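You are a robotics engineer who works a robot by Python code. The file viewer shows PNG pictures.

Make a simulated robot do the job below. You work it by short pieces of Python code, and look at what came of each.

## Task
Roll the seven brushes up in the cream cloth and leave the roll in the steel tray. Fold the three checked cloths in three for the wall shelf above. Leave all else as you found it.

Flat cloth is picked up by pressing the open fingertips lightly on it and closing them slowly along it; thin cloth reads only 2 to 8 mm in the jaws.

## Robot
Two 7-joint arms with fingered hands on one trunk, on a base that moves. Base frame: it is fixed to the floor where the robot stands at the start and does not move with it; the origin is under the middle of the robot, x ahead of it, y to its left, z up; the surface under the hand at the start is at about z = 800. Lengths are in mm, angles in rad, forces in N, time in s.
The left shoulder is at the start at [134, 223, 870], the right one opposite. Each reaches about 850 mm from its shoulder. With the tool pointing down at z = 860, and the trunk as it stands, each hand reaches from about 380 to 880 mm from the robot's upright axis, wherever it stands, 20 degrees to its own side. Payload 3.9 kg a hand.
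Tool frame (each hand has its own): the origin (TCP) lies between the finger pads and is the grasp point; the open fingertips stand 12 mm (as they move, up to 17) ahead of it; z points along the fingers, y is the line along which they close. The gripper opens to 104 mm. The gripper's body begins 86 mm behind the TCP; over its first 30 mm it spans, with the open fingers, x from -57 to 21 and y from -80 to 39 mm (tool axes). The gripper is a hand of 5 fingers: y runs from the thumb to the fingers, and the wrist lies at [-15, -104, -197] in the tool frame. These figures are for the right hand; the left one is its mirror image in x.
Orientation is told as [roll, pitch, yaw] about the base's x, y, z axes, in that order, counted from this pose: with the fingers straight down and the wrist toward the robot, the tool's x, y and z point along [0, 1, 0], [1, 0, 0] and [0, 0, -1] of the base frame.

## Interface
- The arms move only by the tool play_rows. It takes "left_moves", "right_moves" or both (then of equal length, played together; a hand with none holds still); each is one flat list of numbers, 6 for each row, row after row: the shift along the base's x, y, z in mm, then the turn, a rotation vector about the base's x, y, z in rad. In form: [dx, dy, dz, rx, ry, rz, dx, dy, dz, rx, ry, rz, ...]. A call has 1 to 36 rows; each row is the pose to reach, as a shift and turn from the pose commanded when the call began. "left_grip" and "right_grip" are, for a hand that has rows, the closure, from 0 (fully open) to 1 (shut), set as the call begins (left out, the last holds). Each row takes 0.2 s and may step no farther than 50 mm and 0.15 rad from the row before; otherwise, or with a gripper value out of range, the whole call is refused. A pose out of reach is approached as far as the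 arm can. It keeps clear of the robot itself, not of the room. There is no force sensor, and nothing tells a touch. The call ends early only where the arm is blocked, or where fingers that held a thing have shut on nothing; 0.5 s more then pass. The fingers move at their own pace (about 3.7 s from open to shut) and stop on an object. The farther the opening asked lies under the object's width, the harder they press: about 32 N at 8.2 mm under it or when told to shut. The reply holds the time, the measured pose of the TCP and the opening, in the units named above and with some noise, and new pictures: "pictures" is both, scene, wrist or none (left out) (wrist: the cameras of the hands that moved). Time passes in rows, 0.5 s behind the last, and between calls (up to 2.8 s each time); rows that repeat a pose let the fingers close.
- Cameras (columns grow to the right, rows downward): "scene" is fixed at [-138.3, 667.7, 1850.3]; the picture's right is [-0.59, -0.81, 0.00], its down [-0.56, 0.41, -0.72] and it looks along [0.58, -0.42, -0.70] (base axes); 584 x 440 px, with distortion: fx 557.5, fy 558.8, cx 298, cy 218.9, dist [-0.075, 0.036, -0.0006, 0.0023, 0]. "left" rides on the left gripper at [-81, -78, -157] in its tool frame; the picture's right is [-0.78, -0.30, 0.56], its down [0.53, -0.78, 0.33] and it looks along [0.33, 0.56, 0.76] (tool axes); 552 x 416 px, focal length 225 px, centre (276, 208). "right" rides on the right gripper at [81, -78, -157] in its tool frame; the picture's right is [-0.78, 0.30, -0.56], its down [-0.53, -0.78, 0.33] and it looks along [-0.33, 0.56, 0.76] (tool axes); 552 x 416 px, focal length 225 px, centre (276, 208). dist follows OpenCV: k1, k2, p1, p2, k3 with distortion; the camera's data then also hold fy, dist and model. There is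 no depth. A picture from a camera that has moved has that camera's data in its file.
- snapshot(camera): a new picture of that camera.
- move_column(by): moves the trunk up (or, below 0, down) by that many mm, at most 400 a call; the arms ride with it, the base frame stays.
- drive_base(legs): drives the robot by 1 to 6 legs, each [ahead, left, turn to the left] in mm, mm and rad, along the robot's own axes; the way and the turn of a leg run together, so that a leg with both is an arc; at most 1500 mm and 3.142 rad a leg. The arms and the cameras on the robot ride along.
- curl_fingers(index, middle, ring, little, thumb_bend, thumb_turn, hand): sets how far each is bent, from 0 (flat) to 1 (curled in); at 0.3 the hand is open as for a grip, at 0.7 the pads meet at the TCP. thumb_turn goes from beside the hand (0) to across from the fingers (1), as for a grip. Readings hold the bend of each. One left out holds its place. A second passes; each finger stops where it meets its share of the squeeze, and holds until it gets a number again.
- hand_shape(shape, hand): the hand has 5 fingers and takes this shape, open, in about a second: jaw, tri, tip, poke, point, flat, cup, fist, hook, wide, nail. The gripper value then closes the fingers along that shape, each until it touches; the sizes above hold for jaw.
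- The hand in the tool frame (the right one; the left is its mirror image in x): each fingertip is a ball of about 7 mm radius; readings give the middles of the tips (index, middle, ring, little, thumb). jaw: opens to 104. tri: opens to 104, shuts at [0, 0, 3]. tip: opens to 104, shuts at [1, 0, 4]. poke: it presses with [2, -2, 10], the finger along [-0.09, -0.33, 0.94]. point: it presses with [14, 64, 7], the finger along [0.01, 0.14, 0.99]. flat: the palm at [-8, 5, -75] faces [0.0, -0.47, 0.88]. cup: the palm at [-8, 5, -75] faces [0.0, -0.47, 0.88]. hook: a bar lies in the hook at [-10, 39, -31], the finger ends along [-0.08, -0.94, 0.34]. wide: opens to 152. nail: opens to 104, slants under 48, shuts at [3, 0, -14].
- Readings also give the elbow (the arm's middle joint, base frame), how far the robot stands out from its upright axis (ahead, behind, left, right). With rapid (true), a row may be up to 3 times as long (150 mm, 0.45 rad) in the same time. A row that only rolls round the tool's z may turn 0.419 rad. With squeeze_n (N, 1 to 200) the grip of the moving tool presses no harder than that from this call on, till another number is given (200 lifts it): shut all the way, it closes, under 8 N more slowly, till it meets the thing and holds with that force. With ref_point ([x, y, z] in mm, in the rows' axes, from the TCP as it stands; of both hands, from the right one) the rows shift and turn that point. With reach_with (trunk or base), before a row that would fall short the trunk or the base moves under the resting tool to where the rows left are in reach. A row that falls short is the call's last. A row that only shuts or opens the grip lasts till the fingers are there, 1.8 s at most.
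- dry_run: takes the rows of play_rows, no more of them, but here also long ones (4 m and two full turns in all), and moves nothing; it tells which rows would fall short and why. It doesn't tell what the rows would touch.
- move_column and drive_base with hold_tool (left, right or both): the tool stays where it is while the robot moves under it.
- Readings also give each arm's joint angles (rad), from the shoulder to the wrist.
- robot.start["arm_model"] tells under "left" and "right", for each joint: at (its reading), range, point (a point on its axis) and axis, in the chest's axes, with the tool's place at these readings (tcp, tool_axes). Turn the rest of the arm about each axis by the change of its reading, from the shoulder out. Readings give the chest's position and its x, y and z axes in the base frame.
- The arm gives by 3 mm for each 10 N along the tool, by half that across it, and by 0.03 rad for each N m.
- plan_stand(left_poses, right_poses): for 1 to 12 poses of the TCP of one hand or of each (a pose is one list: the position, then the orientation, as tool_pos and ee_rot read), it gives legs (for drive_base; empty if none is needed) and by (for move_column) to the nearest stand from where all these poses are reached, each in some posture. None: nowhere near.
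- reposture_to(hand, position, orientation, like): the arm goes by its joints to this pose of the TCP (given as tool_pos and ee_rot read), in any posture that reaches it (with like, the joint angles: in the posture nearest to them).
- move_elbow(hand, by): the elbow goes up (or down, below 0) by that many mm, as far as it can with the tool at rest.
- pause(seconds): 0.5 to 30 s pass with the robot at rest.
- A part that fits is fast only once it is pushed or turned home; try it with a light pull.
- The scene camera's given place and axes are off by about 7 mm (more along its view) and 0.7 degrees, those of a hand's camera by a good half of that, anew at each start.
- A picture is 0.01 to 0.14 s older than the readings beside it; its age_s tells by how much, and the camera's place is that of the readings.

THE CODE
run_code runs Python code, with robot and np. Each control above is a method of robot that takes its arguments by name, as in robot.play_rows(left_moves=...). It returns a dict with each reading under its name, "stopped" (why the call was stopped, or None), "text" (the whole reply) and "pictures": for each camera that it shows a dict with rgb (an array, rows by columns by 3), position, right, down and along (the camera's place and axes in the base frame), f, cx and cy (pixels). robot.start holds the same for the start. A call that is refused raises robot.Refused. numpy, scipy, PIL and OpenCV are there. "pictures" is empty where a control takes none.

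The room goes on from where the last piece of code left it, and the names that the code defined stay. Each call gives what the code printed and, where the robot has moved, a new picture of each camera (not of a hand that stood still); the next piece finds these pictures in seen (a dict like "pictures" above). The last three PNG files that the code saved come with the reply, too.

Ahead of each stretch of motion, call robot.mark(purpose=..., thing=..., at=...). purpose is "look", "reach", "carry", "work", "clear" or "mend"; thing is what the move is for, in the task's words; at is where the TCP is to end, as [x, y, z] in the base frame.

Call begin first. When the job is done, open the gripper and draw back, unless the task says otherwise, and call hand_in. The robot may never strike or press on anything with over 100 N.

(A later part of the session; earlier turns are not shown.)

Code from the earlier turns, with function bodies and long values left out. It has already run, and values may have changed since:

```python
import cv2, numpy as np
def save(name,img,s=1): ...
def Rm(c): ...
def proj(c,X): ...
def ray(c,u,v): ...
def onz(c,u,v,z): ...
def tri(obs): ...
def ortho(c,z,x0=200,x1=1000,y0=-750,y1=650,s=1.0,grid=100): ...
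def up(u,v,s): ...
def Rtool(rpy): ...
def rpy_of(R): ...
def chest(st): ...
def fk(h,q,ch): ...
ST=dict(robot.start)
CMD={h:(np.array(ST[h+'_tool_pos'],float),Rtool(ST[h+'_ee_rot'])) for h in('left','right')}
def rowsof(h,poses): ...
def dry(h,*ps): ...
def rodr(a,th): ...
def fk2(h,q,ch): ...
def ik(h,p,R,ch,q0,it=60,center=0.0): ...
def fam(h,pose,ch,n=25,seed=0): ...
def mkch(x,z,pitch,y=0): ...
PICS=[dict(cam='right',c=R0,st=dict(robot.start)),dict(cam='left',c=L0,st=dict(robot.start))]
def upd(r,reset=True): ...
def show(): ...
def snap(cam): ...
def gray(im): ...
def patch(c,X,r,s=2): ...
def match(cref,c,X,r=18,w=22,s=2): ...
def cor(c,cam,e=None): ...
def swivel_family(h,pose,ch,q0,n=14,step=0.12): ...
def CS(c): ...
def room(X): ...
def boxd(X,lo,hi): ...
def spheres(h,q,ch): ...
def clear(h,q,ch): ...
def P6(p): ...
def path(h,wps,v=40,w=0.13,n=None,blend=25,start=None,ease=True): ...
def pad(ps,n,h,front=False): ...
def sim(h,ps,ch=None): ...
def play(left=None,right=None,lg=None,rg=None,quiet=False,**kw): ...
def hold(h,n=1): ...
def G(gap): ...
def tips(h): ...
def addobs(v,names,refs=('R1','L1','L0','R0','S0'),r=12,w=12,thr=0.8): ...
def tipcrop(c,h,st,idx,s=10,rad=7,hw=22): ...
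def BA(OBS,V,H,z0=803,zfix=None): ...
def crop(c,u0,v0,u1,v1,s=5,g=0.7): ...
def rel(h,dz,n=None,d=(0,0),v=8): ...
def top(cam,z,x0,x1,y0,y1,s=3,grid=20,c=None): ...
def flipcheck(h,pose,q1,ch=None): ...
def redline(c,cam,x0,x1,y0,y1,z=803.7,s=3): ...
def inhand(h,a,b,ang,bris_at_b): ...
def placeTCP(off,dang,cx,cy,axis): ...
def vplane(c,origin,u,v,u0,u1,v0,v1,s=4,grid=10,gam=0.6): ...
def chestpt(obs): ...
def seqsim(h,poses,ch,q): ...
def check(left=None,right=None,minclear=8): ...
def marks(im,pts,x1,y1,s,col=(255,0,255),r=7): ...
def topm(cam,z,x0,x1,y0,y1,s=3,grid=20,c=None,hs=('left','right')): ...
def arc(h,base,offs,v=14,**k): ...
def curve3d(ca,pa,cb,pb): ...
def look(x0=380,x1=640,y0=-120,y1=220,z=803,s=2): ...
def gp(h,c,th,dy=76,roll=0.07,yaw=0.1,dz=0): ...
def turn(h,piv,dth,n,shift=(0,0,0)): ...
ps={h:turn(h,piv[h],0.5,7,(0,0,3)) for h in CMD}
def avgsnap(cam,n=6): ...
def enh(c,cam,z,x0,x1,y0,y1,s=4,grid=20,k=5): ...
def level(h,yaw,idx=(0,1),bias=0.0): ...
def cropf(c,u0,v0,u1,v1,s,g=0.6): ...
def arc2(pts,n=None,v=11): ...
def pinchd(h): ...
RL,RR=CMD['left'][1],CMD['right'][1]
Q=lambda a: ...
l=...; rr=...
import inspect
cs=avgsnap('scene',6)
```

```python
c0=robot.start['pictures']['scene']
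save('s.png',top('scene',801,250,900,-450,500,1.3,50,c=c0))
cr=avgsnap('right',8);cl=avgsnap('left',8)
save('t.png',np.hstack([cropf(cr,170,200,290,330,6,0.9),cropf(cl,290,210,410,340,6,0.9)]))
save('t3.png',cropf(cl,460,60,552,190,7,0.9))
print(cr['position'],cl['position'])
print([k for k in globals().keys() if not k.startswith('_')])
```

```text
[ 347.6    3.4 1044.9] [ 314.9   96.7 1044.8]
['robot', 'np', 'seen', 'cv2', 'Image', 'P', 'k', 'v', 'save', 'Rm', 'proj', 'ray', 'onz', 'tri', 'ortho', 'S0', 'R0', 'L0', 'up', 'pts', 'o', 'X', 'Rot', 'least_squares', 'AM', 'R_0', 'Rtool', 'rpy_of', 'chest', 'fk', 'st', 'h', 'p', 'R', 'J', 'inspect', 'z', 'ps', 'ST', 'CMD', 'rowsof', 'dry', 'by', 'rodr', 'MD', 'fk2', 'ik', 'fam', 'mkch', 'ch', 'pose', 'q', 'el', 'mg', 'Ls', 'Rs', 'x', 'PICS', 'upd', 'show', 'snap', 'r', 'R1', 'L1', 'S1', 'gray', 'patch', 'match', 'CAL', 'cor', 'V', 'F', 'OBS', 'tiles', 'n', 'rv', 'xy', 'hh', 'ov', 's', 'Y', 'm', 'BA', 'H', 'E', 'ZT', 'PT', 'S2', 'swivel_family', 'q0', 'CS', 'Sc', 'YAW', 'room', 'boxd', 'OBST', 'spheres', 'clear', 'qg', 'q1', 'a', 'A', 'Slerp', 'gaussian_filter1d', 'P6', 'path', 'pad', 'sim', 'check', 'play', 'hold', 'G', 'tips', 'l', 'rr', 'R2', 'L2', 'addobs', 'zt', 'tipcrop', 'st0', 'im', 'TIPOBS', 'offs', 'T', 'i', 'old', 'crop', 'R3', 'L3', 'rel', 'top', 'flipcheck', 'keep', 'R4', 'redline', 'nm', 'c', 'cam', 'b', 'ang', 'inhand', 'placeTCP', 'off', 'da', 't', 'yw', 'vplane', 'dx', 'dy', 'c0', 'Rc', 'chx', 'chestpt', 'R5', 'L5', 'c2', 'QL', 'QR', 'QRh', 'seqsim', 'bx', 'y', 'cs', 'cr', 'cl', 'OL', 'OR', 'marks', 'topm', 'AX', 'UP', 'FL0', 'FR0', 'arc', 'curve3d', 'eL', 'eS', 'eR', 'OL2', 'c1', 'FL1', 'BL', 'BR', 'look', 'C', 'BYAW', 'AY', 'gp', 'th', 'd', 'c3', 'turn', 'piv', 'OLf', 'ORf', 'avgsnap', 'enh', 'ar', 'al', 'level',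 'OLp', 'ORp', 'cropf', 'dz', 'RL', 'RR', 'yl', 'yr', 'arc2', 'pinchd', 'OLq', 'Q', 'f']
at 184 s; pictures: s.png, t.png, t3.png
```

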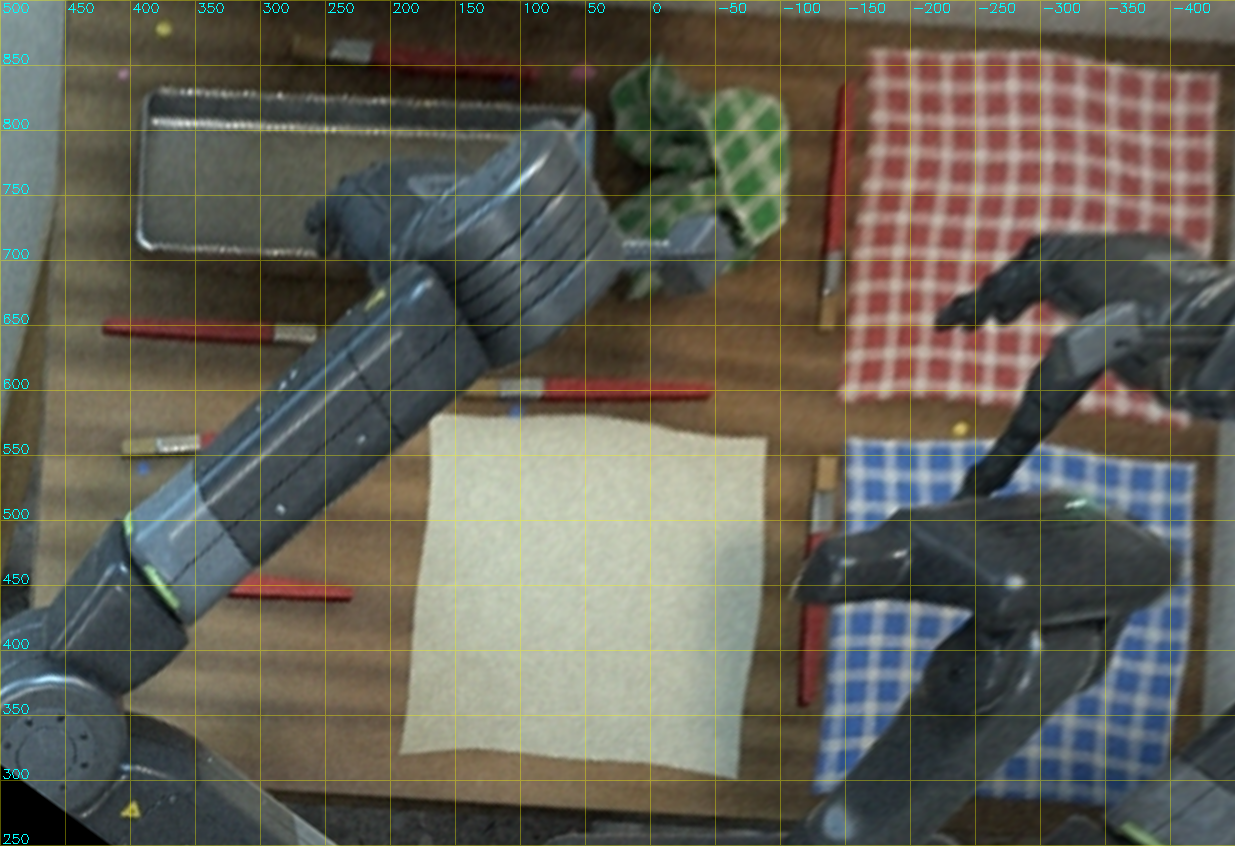

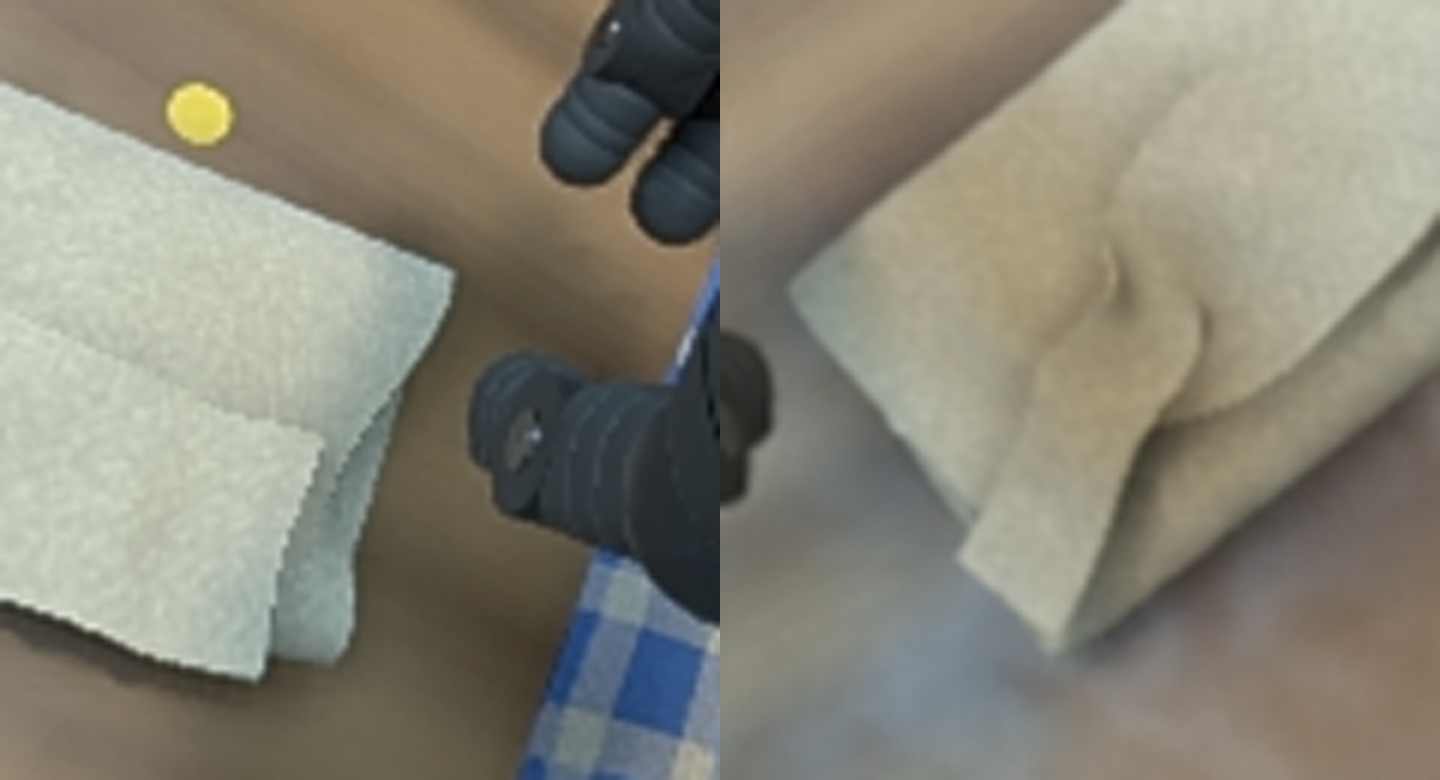

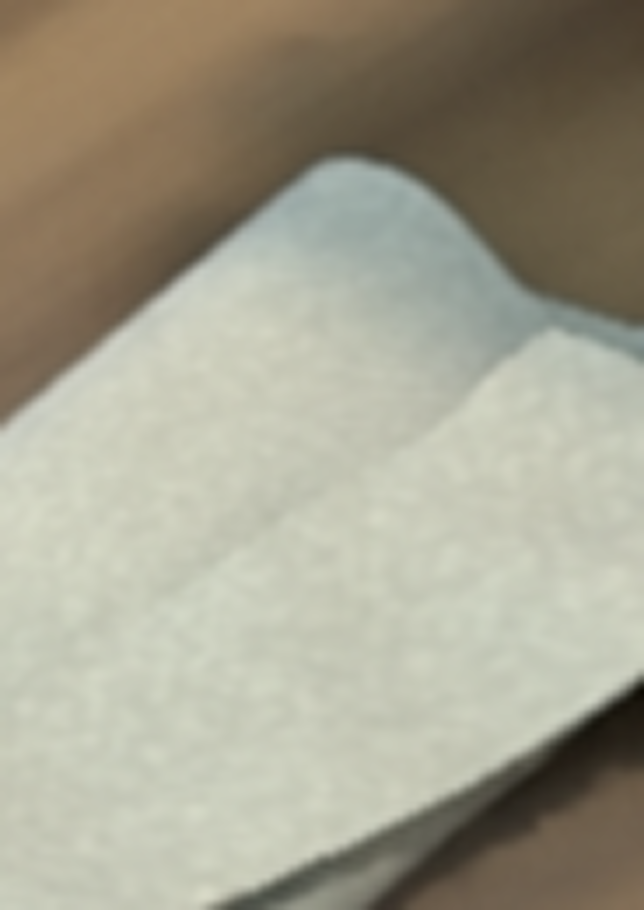

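```python
def tp(i,z=815): 
    p=PICS[i];return top(p['cam'],z,320,560,-110,200,2,20,c=p['c'])
save('t.png',np.vstack([np.hstack([tp(12),tp(14)]),np.hstack([tp(28),tp(29)])]))
save('t3.png',np.vstack([np.hstack([tp(40),tp(41)]),np.hstack([tp(48),tp(49)])]))
```

```text
at 184 s; pictures: t.png, t3.png
```

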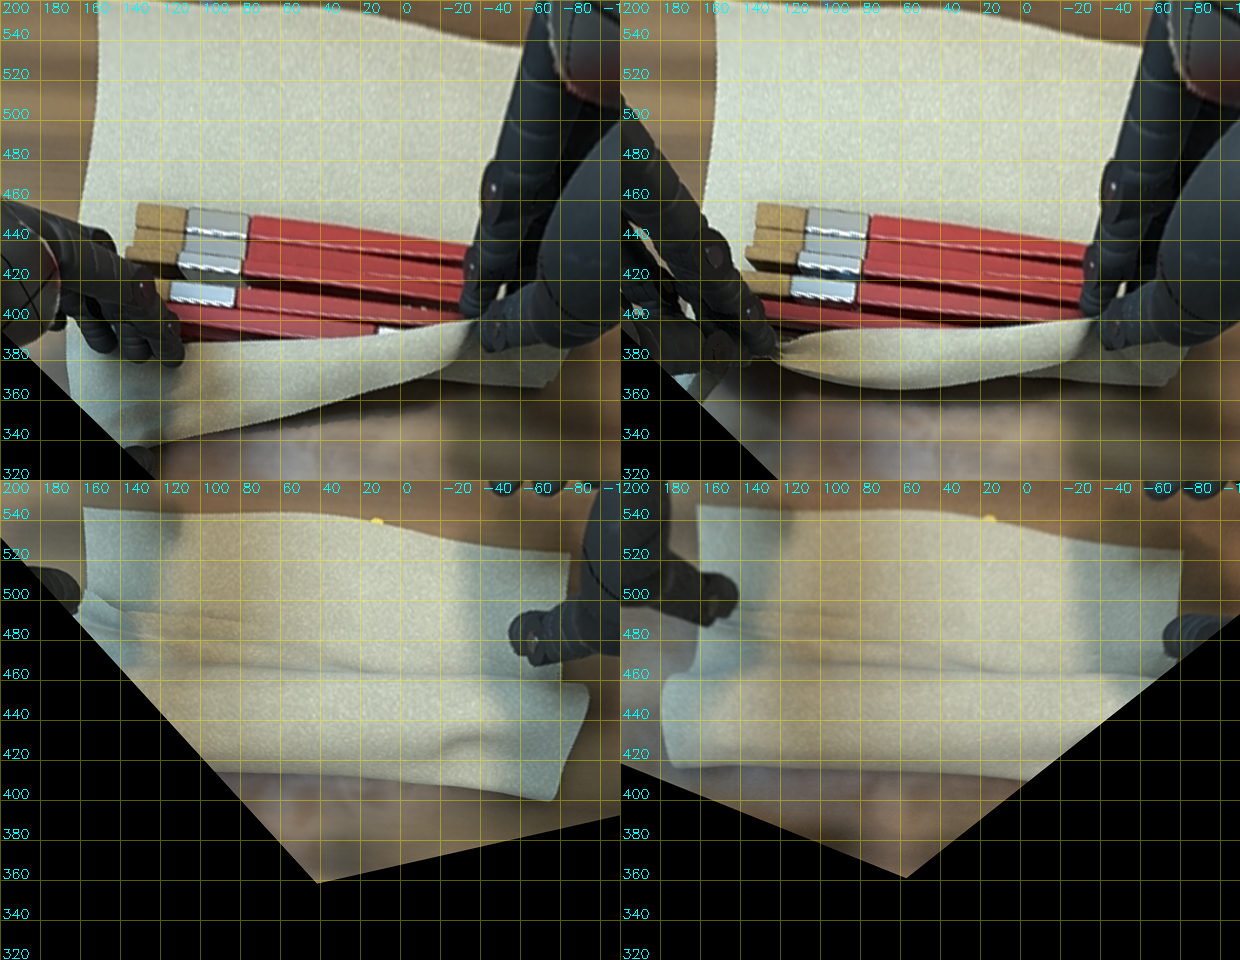

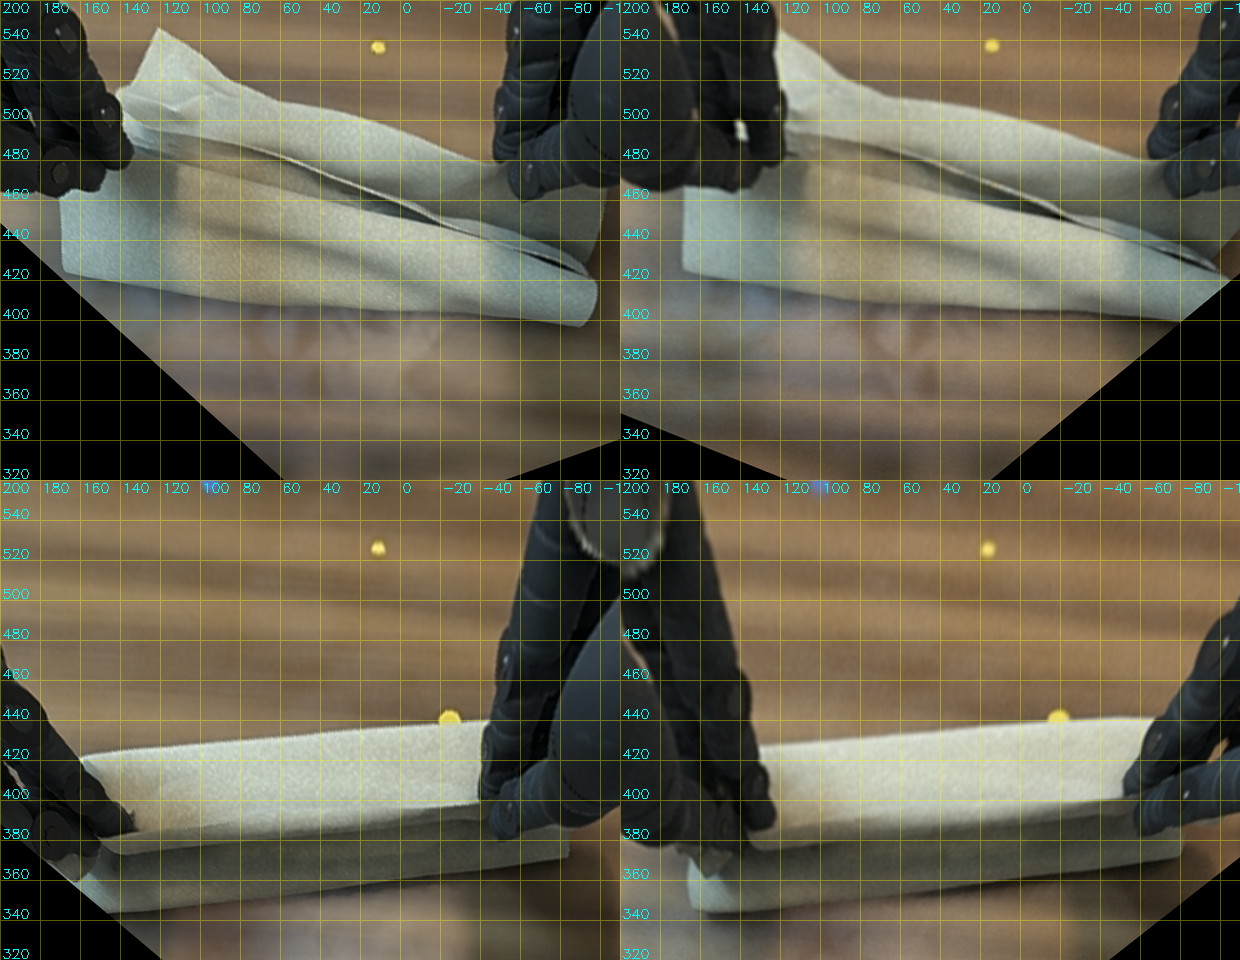

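```python
cr=avgsnap('right',16);cl=avgsnap('left',16);cs=avgsnap('scene',16)
def sweep(cams,x0,x1,y0,y1,zs,s=1.5,sig=(7,14),hp=(1.2,4)):
    sc=[]
    for z in zs:
        ims=[]
        for c in cams:
            im=ortho(c,z,x0,x1,y0,y1,s,0).astype(np.float32).mean(2)
            valid=im>3
            im=np.log(np.maximum(im,5));d=cv2.GaussianBlur(im,(0,0),hp[0]*s)-cv2.GaussianBlur(im,(0,0),hp[1]*s)
            d=np.clip(d,-0.012,0.012)*valid;ims.append(d)
        g=lambda a:cv2.GaussianBlur(a,(0,0),sigmaX=sig[1],sigmaY=sig[0])
        sc.append(g(ims[0]*ims[1])/np.sqrt(g(ims[0]**2)*g(ims[1]**2)+1e-14))
    sc=np.array(sc);return np.array(zs)[sc.argmax(0)],sc.max(0)
zs=np.arange(796,860,1.0)
Z,Cn=sweep([cor(cr,'right'),cor(cl,'left')],330,470,-100,140,zs,s=2,sig=(6,16),hp=(0.8,2.5))
col=cv2.applyColorMap(np.clip((Z-796)/(860-796)*255,0,255).astype(np.uint8),cv2.COLORMAP_TURBO)[...,::-1].copy();col[Cn<0.3]=0
save('t.png',col,2.5)
for y in (-60,-40,-20,0,20,40,60,80):
    j=int((140-y)*2);print(y,[(x,int(Z[int((470-x)*2),j]),round(float(Cn[int((470-x)*2),j]),1)) for x in range(355,445,8)])
R_=cor(cr,'right');L_=cor(cl,'left');S_=cor(cs,'scene')
print(tri([(R_,170+320/6,200+437/6),(L_,460+553/7,60+330/7)]))
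save('t3.png',cropf(cs,320,250,440,350,9,0.9))
```

```text
-60 [(355, 798, 0.0), (363, 819, 0.0), (371, 807, 0.1), (379, 801, 0.0), (387, 813, 0.2), (395, 837, 0.5), (403, 820, 0.5), (411, 813, 0.5), (419, 816, 0.6), (427, 817, 0.7), (435, 817, 0.9), (443, 818, 0.9)]
-40 [(355, 823, 0.1), (363, 821, 0.3), (371, 821, 0.6), (379, 821, 0.3), (387, 823, 0.5), (395, 823, 0.7), (403, 827, 0.8), (411, 820, 0.6), (419, 820, 0.7), (427, 833, 0.7), (435, 819, 0.9), (443, 814, 0.8)]
-20 [(355, 833, 0.5), (363, 810, 0.7), (371, 823, 0.9), (379, 823, 0.7), (387, 823, 0.8), (395, 823, 0.7), (403, 823, 0.7), (411, 822, 0.8), (419, 822, 0.8), (427, 821, 0.7), (435, 818, 0.9), (443, 807, 0.6)]
0 [(355, 798, 0.5), (363, 807, 0.7), (371, 827, 0.9), (379, 825, 0.7), (387, 823, 0.7), (395, 822, 0.7), (403, 821, 0.7), (411, 821, 0.8), (419, 822, 0.8), (427, 822, 0.8), (435, 820, 0.9), (443, 810, 0.7)]
20 [(355, 812, 0.9), (363, 812, 0.9), (371, 829, 0.9), (379, 828, 0.7), (387, 826, 0.6), (395, 825, 0.7), (403, 824, 0.8), (411, 822, 0.8), (419, 822, 0.8), (427, 823, 0.9), (435, 821, 0.9), (443, 811, 0.7)]
40 [(355, 812, 0.9), (363, 825, 0.9), (371, 828, 0.9), (379, 828, 0.6), (387, 825, 0.6), (395, 823, 0.7), (403, 822, 0.8), (411, 822, 0.8), (419, 823, 0.9), (427, 824, 0.9), (435, 818, 0.8), (443, 803, 0.6)]
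60 [(355, 812, 0.9), (363, 826, 0.9), (371, 830, 0.9), (379, 827, 0.6), (387, 824, 0.7), (395, 823, 0.8), (403, 822, 0.8), (411, 822, 0.8), (419, 823, 0.9), (427, 823, 0.9), (435, 811, 0.7), (443, 803, 0.6)]
80 [(355, 816, 0.5), (363, 796, 0.8), (371, 807, 0.7), (379, 796, 0.3), (387, 825, 0.5), (395, 824, 0.6), (403, 823, 0.7), (411, 823, 0.8), (419, 828, 1.0), (427, 819, 0.8), (435, 813, 0.8), (443, 809, 0.8)]
(array([405.22174845, -67.53564182, 818.64528941]), [[0.0, -0.1], [0.1, 0.0]])
at 184 s; pictures: t.png, t3.png
```

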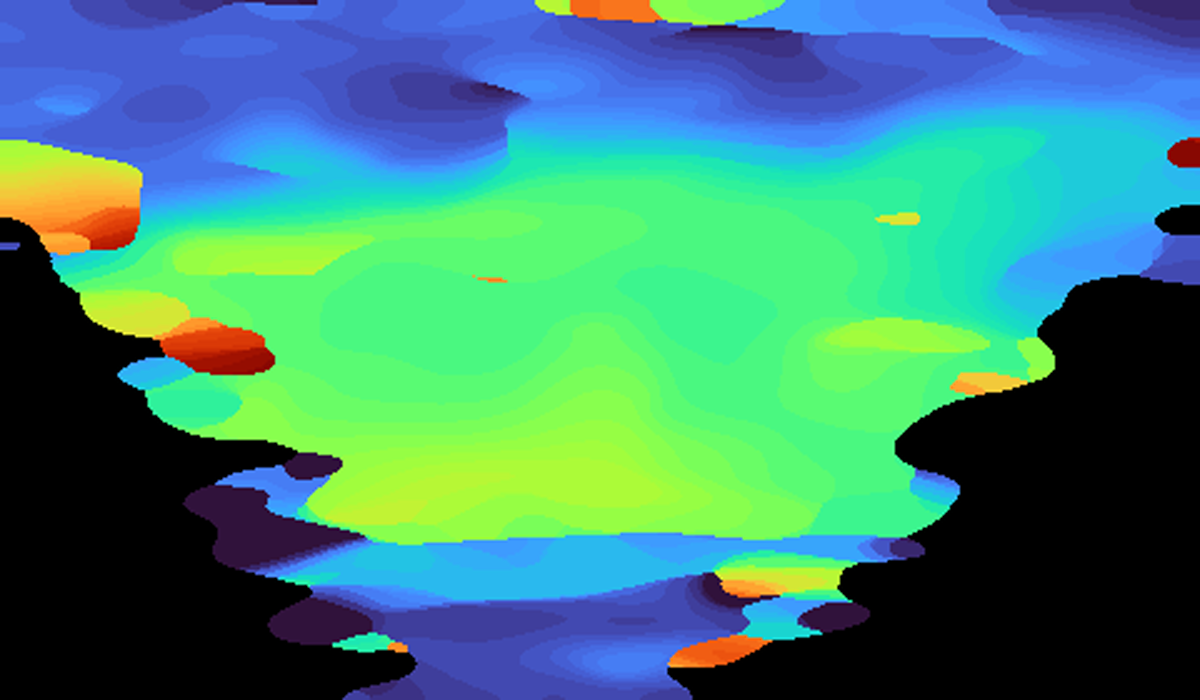

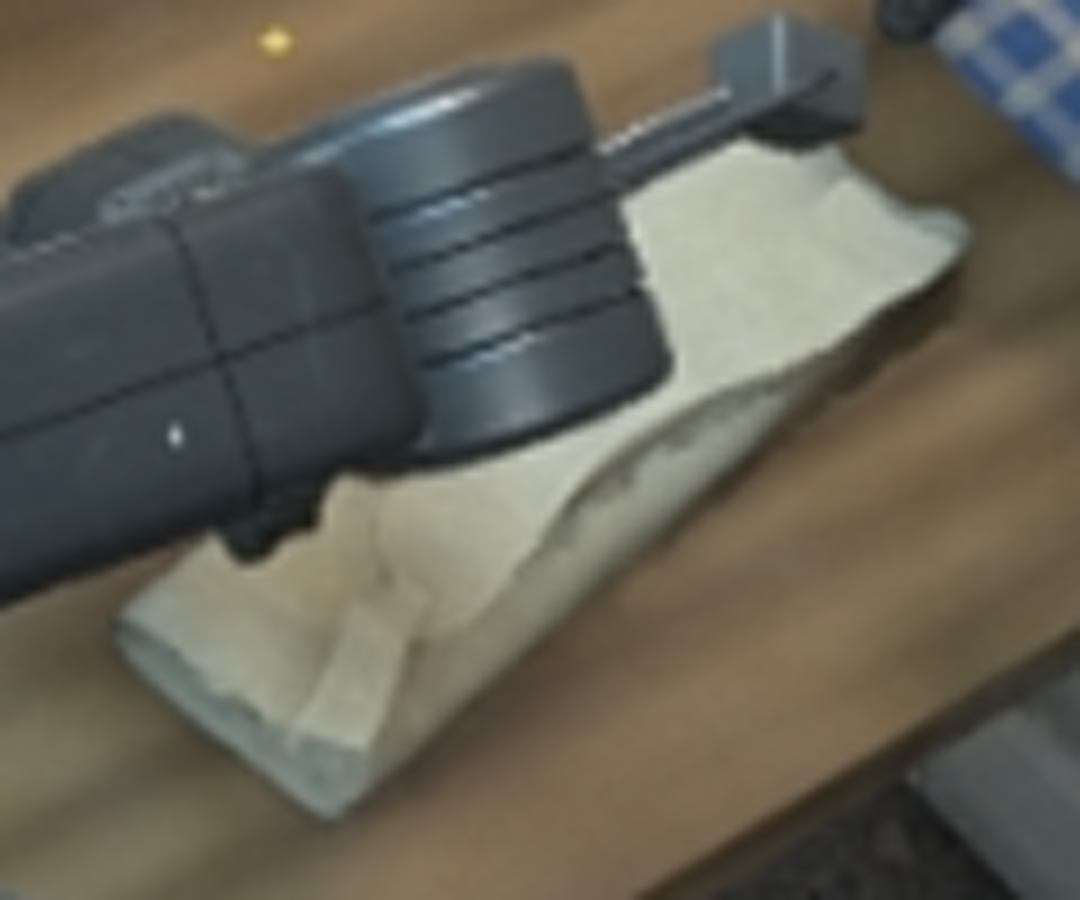

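```python
def sc(u,v):return (S_,320+u/9-0.44,250+v/9-0.44)
def lc(u,v):return (L_,290+(u-720)/6-0.42,210+v/6-0.42)
def rc(u,v):return (R_,170+u/6-0.42,200+v/6-0.42)
for n,o in dict(A=[lc(960,557),sc(300,735)],B=[lc(1058,655),sc(368,750)],C=[lc(1110,245),sc(345,478)],C2=[lc(1115,290),sc(385,575)],D=[lc(1200,325),sc(428,597)],E=[lc(1035,378),sc(352,600)],Fr=[lc(790,290),sc(115,625)],N=[lc(900,437),sc(232,692)],
   Rt=[rc(262,680),sc(955,240)],Rr=[rc(320,437),sc(845,178)],Rl=[rc(338,662),sc(968,232)]).items():
    X,e=tri(o);print(n,X.round(1),e)
# tail edge as a curve
save('t.png',cropf(cl,300,200,440,340,7,1.0))
im=top('left',824,330,450,60,200,6,10,c=dict(cl,rgb=cl['rgb'].astype(np.uint8)));save('t3.png',im)
```

```text
A [357.2 166.1 822.4] [[1.0, 0.8], [-0.4, -0.3]]
B [339.7 158.5 828.6] [[-0.4, -0.3], [0.2, 0.1]]
C [386.4 119.9 848. ] [[-7.5, -5.7], [2.8, 2.2]]
C2 [377.4 122.1 828.9] [[1.0, 0.8], [-0.3, -0.3]]
D [368.2 115.  823.6] [[0.7, 0.5], [-0.2, -0.1]]
E [370.9 138.3 838.4] [[0.2, 0.2], [-0.0, -0.0]]
Fr [415.2 175.7 809.9] [[0.4, 0.5], [-0.2, -0.2]]
N [379.7 167.9 815.6] [[0.6, 0.6], [-0.2, -0.2]]
Rt [369.  -70.7 825.7] [[-0.2, -0.8], [0.3, 0.0]]
Rr [405.3 -66.7 819.3] [[0.0, -0.2], [0.1, 0.1]]
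Rl [376.7 -86.5 810.2] [[-0.2, -0.5], [0.2, 0.0]]
at 184 s; pictures: t.png, t3.png
```

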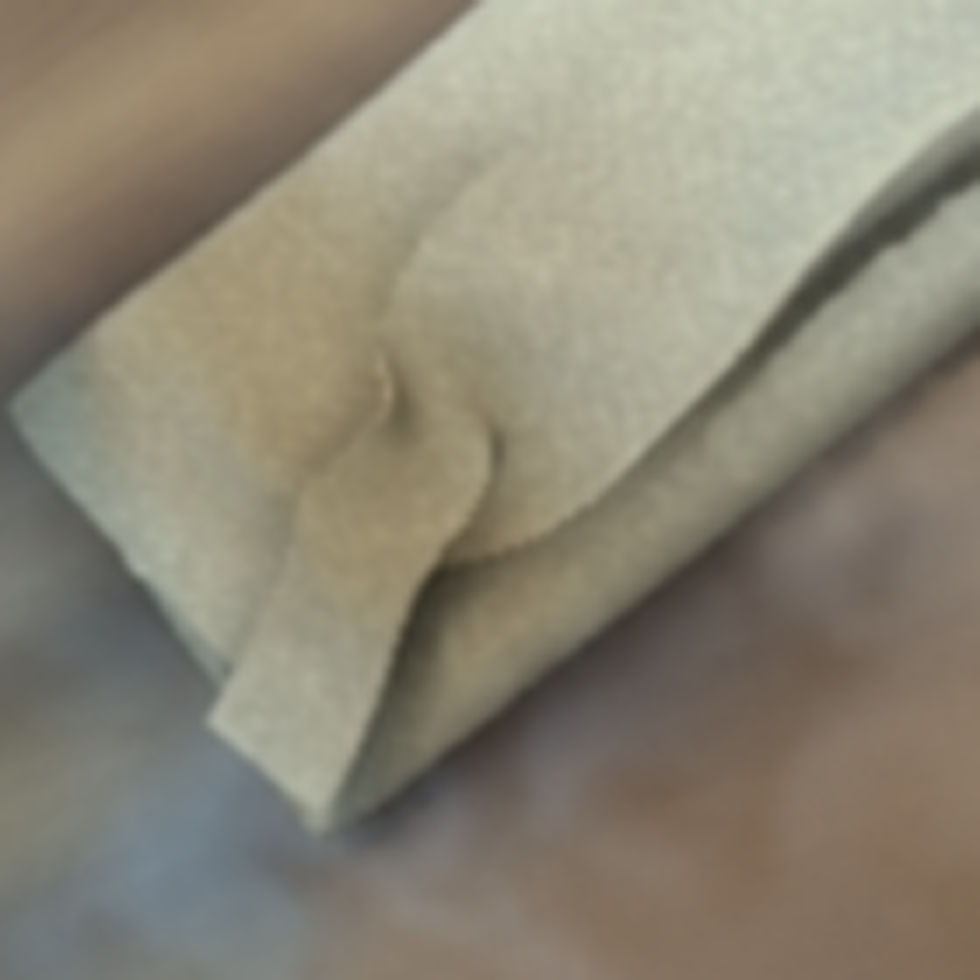

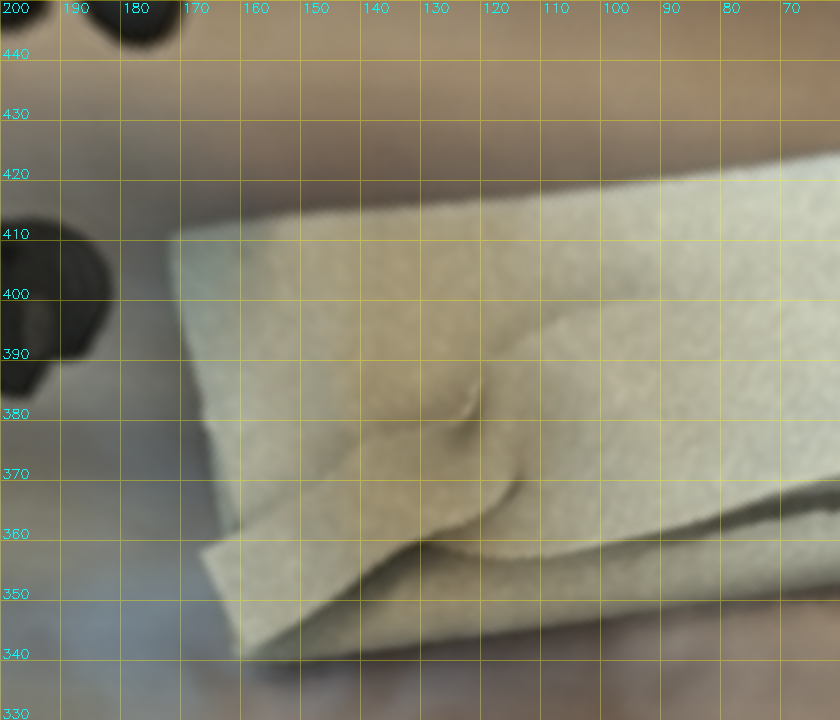

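```python
print([k for k in ST.keys()])
rows=[]
for p in PICS:
    s=p['st']
    for h in('left','right'):
        if s.get(h+'_shape',s.get(h+'_hand shape','jaw'))=='jaw' or True:
            T=np.array(s[h+'_fingertips']);k=[k for k in s if k.startswith(h) and ('open' in k or 'gap' in k or 'width' in k)][0]
            rows.append((h,round(float(s[k]),0),T[[0,1,2,4]].round(0).tolist()))
seen_=set()
for r_ in sorted(rows,key=lambda a:(a[0],a[1])):
    if (r_[0],r_[1]) not in seen_: seen_.add((r_[0],r_[1]));print(r_)
```

```text
['stopped', 'text', 'time_s', 'left_tool_pos', 'left_ee_rot', 'left_finger_gap', 'left_shape', 'left_bend', 'left_fingertips', 'left_joint angles', 'left_elbow', 'right_tool_pos', 'right_ee_rot', 'right_finger_gap', 'right_shape', 'right_bend', 'right_fingertips', 'right_joint angles', 'right_elbow', 'trunk travel left (down, up)', 'robot x, y, heading', 'stands out', 'chest position', 'chest axes', 'pictures', 'arm_model', "left joints allow a turn about the tool's z of", "right joints allow a turn about the tool's z of"]
('left', 0.0, [[-6.0, 4.0, 4.0], [11.0, 3.0, 4.0], [28.0, -1.0, 2.0], [0.0, -7.0, 4.0]])
('left', 6.0, [[-4.0, 9.0, -13.0], [9.0, -3.0, -57.0], [24.0, -6.0, -64.0], [-3.0, -13.0, -15.0]])
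('left', 8.0, [[-1.0, 11.0, 5.0], [8.0, -3.0, -56.0], [25.0, -6.0, -64.0], [-0.0, -12.0, 3.0]])
('left', 24.0, [[-6.0, 17.0, 4.0], [12.0, 18.0, 3.0], [28.0, 12.0, 1.0], [1.0, -20.0, 3.0]])
('left', 25.0, [[-0.0, 17.0, 4.0], [9.0, -4.0, -47.0], [25.0, -7.0, -54.0], [-0.0, -18.0, 3.0]])
('left', 31.0, [[-6.0, 19.0, 3.0], [11.0, 24.0, 3.0], [28.0, 19.0, 1.0], [0.0, -19.0, 2.0]])
('left', 37.0, [[-6.0, 27.0, 4.0], [11.0, 25.0, 4.0], [27.0, 26.0, 0.0], [-0.0, -27.0, 4.0]])
('left', 38.0, [[-6.0, 25.0, 4.0], [11.0, 26.0, 4.0], [28.0, 25.0, 0.0], [1.0, -26.0, 3.0]])
('left', 41.0, [[-6.0, 27.0, 4.0], [11.0, 26.0, 3.0], [28.0, 27.0, 1.0], [0.0, -29.0, 3.0]])
('left', 44.0, [[-6.0, 29.0, 4.0], [11.0, 29.0, 4.0], [28.0, 30.0, 1.0], [-1.0, -30.0, 2.0]])
('left', 48.0, [[-0.0, 30.0, -14.0], [9.0, -4.0, -47.0], [25.0, -7.0, -54.0], [-1.0, -32.0, -14.0]])
('left', 65.0, [[-6.0, 37.0, 5.0], [11.0, 42.0, 4.0], [28.0, 35.0, 0.0], [1.0, -39.0, 3.0]])
('left', 70.0, [[-6.0, 42.0, 4.0], [11.0, 42.0, 3.0], [28.0, 43.0, -1.0], [1.0, -43.0, 3.0]])
('left', 89.0, [[-6.0, 51.0, 5.0], [10.0, 50.0, 4.0], [28.0, 51.0, 1.0], [0.0, -53.0, 2.0]])
('left', 104.0, [[-6.0, 58.0, 3.0], [10.0, 58.0, 4.0], [28.0, 60.0, -0.0], [0.0, -59.0, 2.0]])
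('right', 0.0, [[6.0, 3.0, 4.0], [-11.0, 1.0, 4.0], [-28.0, -0.0, 1.0], [0.0, -8.0, 4.0]])
('right', 6.0, [[3.0, 8.0, -13.0], [-7.0, -2.0, -57.0], [-25.0, -5.0, -65.0], [2.0, -13.0, -14.0]])
('right', 19.0, [[6.0, 14.0, 3.0], [-10.0, 13.0, 3.0], [-29.0, 10.0, 0.0], [1.0, -16.0, 3.0]])
('right', 22.0, [[3.0, 18.0, -13.0], [-8.0, -5.0, -48.0], [-26.0, -7.0, -55.0], [3.0, -18.0, -15.0]])
('right', 24.0, [[6.0, 19.0, 3.0], [-11.0, 19.0, 4.0], [-27.0, 19.0, -0.0], [1.0, -20.0, 2.0]])
('right', 31.0, [[6.0, 26.0, 4.0], [-12.0, 20.0, 4.0], [-28.0, 16.0, -1.0], [1.0, -27.0, 2.0]])
('right', 39.0, [[6.0, 26.0, 4.0], [-11.0, 28.0, 4.0], [-28.0, 27.0, -0.0], [0.0, -28.0, 2.0]])
('right', 44.0, [[6.0, 29.0, 4.0], [-11.0, 29.0, 4.0], [-28.0, 29.0, 1.0], [0.0, -30.0, 3.0]])
('right', 69.0, [[6.0, 42.0, 4.0], [-11.0, 43.0, 4.0], [-28.0, 44.0, 2.0], [-0.0, -43.0, 2.0]])
('right', 104.0, [[6.0, 58.0, 4.0], [-11.0, 58.0, 4.0], [-28.0, 59.0, 0.0], [-1.0, -59.0, 2.0]])
at 184 s; pictures: none, as the robot has not moved
```

```python
OL=[-0.05,-0.04,0.02];OR=[0.08,0.0,0.12]
l=path('left',[[374,135,850]+OL,[371,132,828]+OL],v=[22,12]);r=path('right',[[389,-57,848]+OR,[386,-55,824]+OR],v=[22,12],n=len(l))
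if check(l,r):
    robot.mark(purpose='reach',thing='cream cloth',at=[371,132,828])
    play(l,r,lg=G(43),rg=G(46))
    for h in('left','right'):print(tips(h).round(0).tolist())
    c=look(320,460,-110,200,820,2.2)
```

```text
left 6 {'clear': (62, 'table', 'knuck'), 'err': np.float64(0.3), 'margin': np.float64(0.31), 'q': [1.38, 0.37, -1.87, 2.16, 0.5, -1.57, 1.95], 'el': [321.0, 444.0, 1085.0]}
right 6 {'clear': (34, 'side', 'elbow'), 'err': np.float64(0.4), 'margin': np.float64(0.2), 'q': [0.23, 0.68, -0.49, 2.29, 0.39, -1.46, 0.71], 'el': [93.0, -304.0, 908.0]}
['every row is in reach']
t 186.0 stopped None base [-0.9, 116.4, 0.011] chest [-16.3, 115.8, 1168.7] pitch 0.047 trav [-280.0, 111.0]
  left [370.1, 131.8, 828.7] [-0.049, -0.042, 0.017] gap 42.6 jaw q [1.37, 0.37, -1.88, 2.16, 0.49, -1.57, 1.95] el [321.0, 444.0, 1082.0]
  right [385.5, -54.5, 824.6] [0.08, -0.003, 0.117] gap 44.8 jaw q [0.22, 0.67, -0.49, 2.29, 0.37, -1.44, 0.71] el [90.0, -302.0, 908.0]
[[398.0, 126.0, 826.0], [398.0, 143.0, 826.0], [399.0, 160.0, 829.0], [401.0, 175.0, 840.0], [341.0, 131.0, 825.0]]
[[415.0, -44.0, 821.0], [417.0, -62.0, 820.0], [420.0, -78.0, 823.0], [424.0, -94.0, 833.0], [354.0, -58.0, 822.0]]
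at 186 s; pictures: scene, right, left, t.png, t3.png
```

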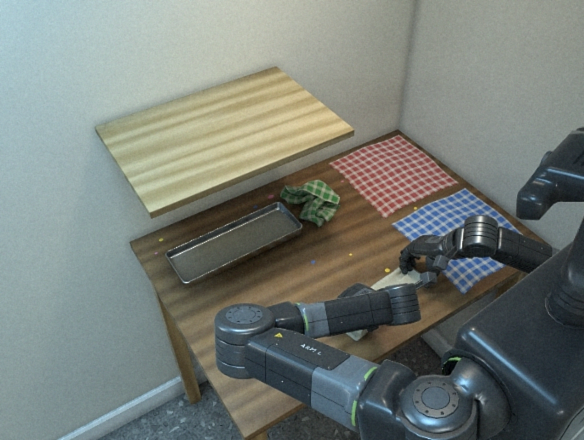

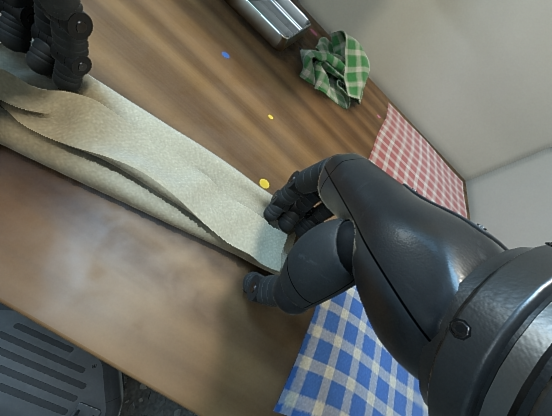

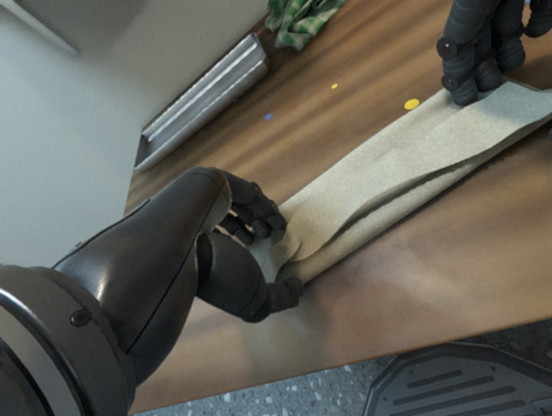

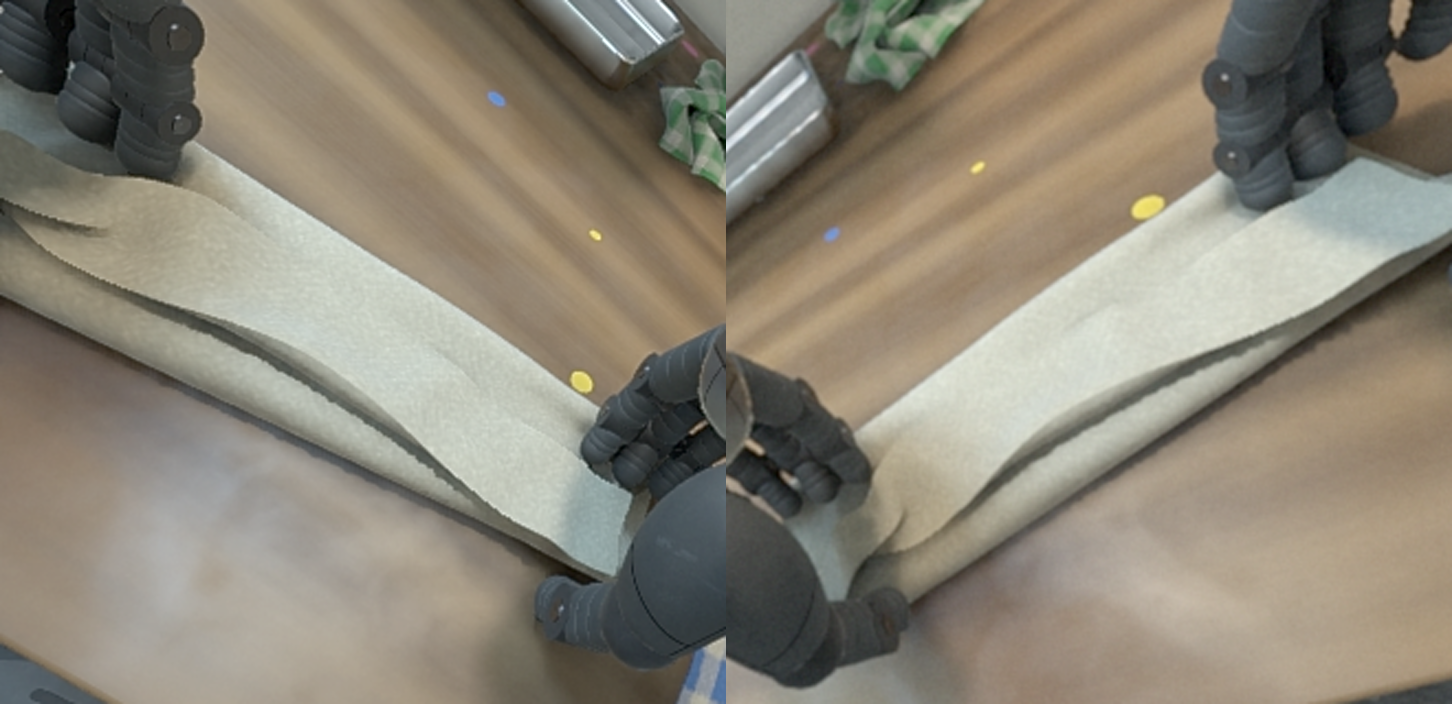

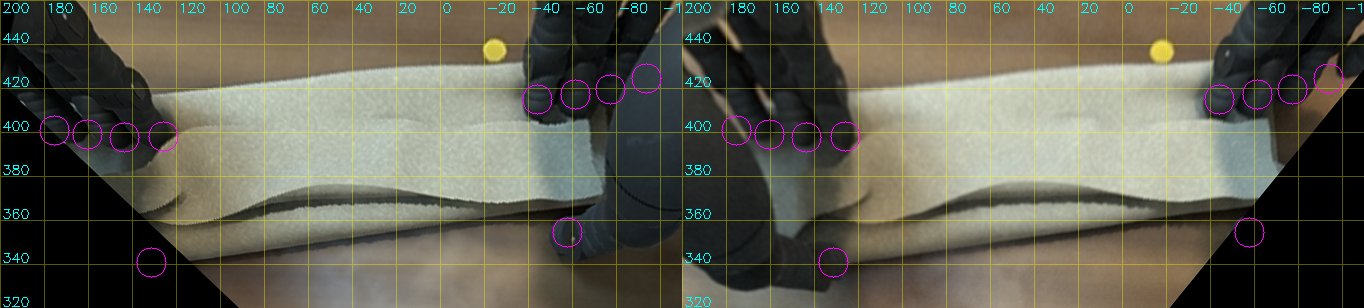

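```python
def prof(h,ds):
    p,R=CMD[h];return [(p+np.array(d,float),R) for d in ds]
n=10
l=prof('left',[(2*(i+1)/n,0,-1.0 if i<6 else -1+(i-5)*0.6) for i in range(n)])
r=prof('right',[(6*(i+1)/n,0.7*(i+1)/n,0 if i<3 else (i-2)*0.5) for i in range(n)])
robot.mark(purpose='work',thing='cream cloth',at=list(map(float,l[-1][0].round())))
play(l,r,lg=1,rg=1,squeeze_n=6)
print(pinchd('left'),pinchd('right'))
c=look(320,460,-110,200,825,2.2)
```

```text
t 188.5 stopped None base [-0.9, 116.4, 0.011] chest [-16.1, 115.7, 1168.6] pitch 0.047 trav [-280.0, 111.0]
  left [372.3, 132.5, 830.4] [-0.049, -0.04, 0.017] gap 0.0 jaw q [1.38, 0.38, -1.87, 2.15, 0.5, -1.57, 1.94] el [321.0, 446.0, 1083.0]
  right [391.1, -54.6, 827.9] [0.08, 0.0, 0.117] gap 0.0 jaw q [0.24, 0.67, -0.49, 2.28, 0.39, -1.46, 0.71] el [96.0, -301.0, 909.0]
[15.5 16.8] [14.9 15.6]
at 189 s; pictures: scene, right, left, t.png, t3.png
```

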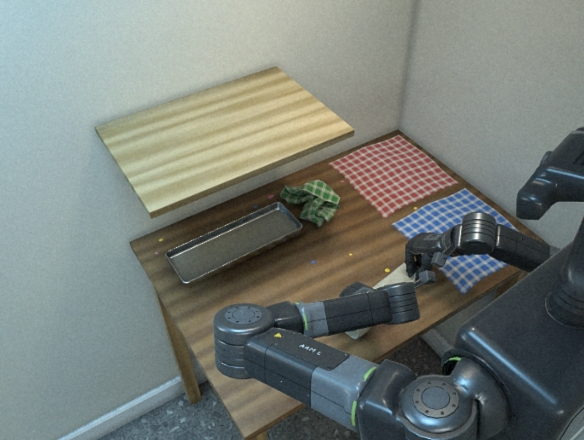

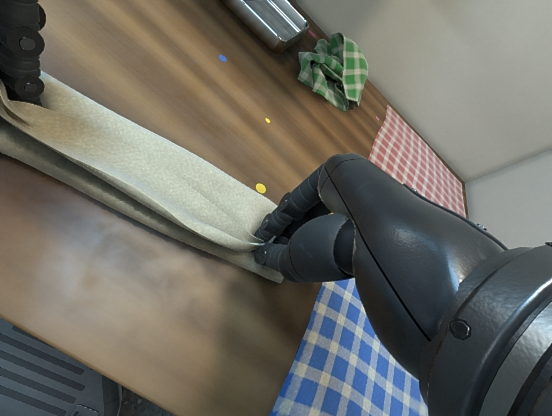

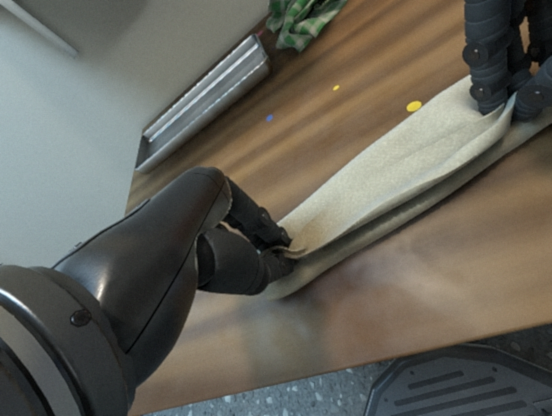

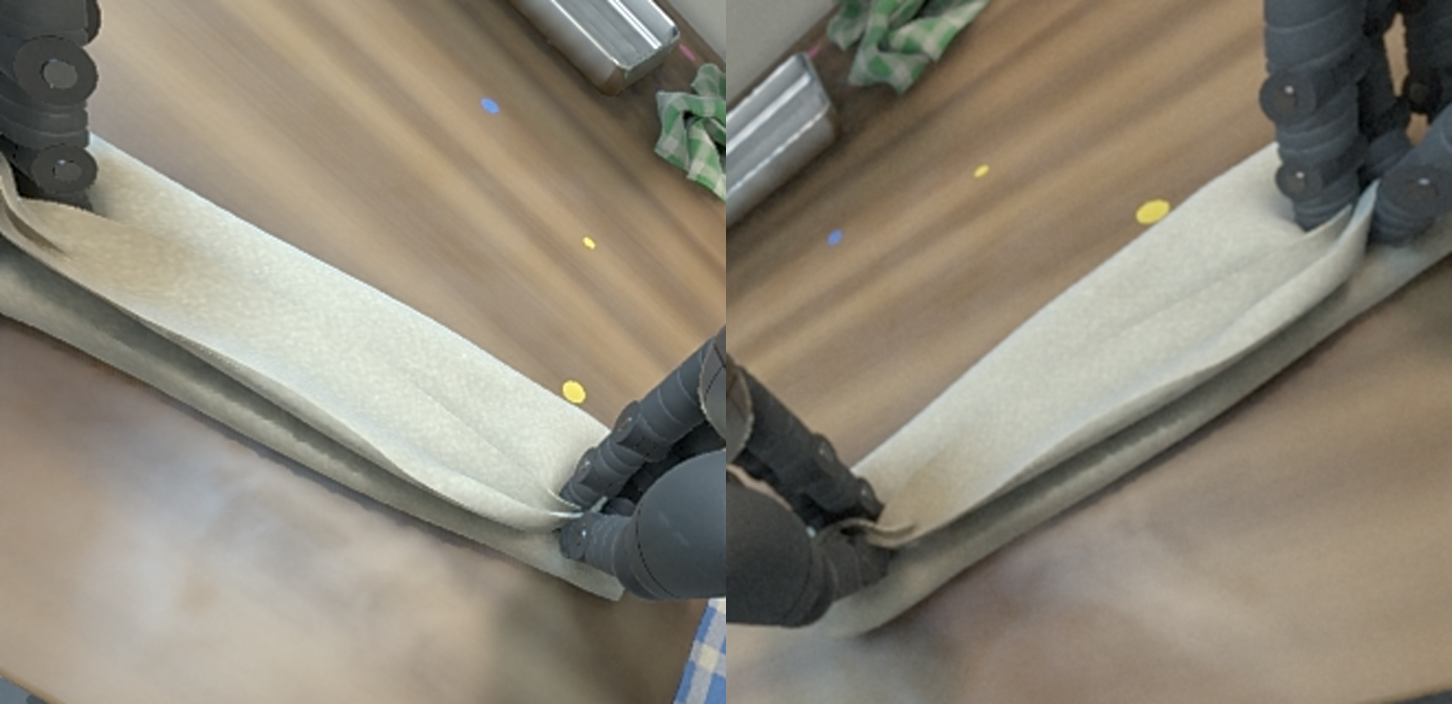

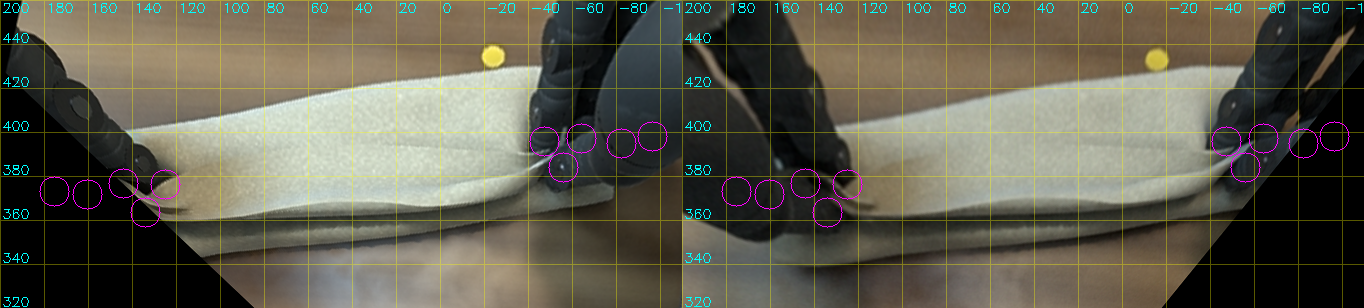

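```python
OL=[-0.05,-0.02,0.0];OR=[0.08,0.0,0.06]
l=path('left',[[384,132,852]+OL,[410,132,864]+OL,[436,132,856]+OL],v=14);r=path('right',[[402,-55,850]+OR,[428,-55,862]+OR,[452,-55,855]+OR],v=14,n=len(l))
if check(l,r):
    robot.mark(purpose='work',thing='cream cloth',at=[436,132,856])
    play(l,r,lg=1,rg=1,squeeze_n=15)
    print(pinchd('left'),pinchd('right'))
    c=look(320,500,-110,200,820,2.2)
```

```text
left 8 {'clear': (70, 'table', 'knuck'), 'err': np.float64(0.4), 'margin': np.float64(0.36), 'q': [1.46, 0.41, -1.79, 2.0, 0.65, -1.41, 1.76], 'el': [323.0, 453.0, 1113.0]}
right 8 {'clear': (40, 'side', 'elbow'), 'err': np.float64(0.4), 'margin': np.float64(0.23), 'q': [0.45, 0.58, -0.49, 2.12, 0.44, -1.55, 0.68], 'el': [153.0, -277.0, 912.0]}
['every row is in reach']
t 191.5 stopped None base [-0.9, 116.4, 0.011] chest [-15.9, 115.9, 1170.0] pitch 0.047 trav [-280.0, 111.0]
  left [435.2, 132.3, 855.8] [-0.051, -0.024, -0.002] gap 0.0 jaw q [1.45, 0.4, -1.79, 2.0, 0.62, -1.42, 1.77] el [323.0, 455.0, 1109.0]
  right [451.8, -54.8, 854.7] [0.077, -0.002, 0.058] gap 0.0 jaw q [0.43, 0.58, -0.49, 2.12, 0.42, -1.53, 0.68] el [149.0, -276.0, 913.0]
[13.4 15.1] [13.6 13.4]
at 192 s; pictures: scene, right, left, t.png, t3.png
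```

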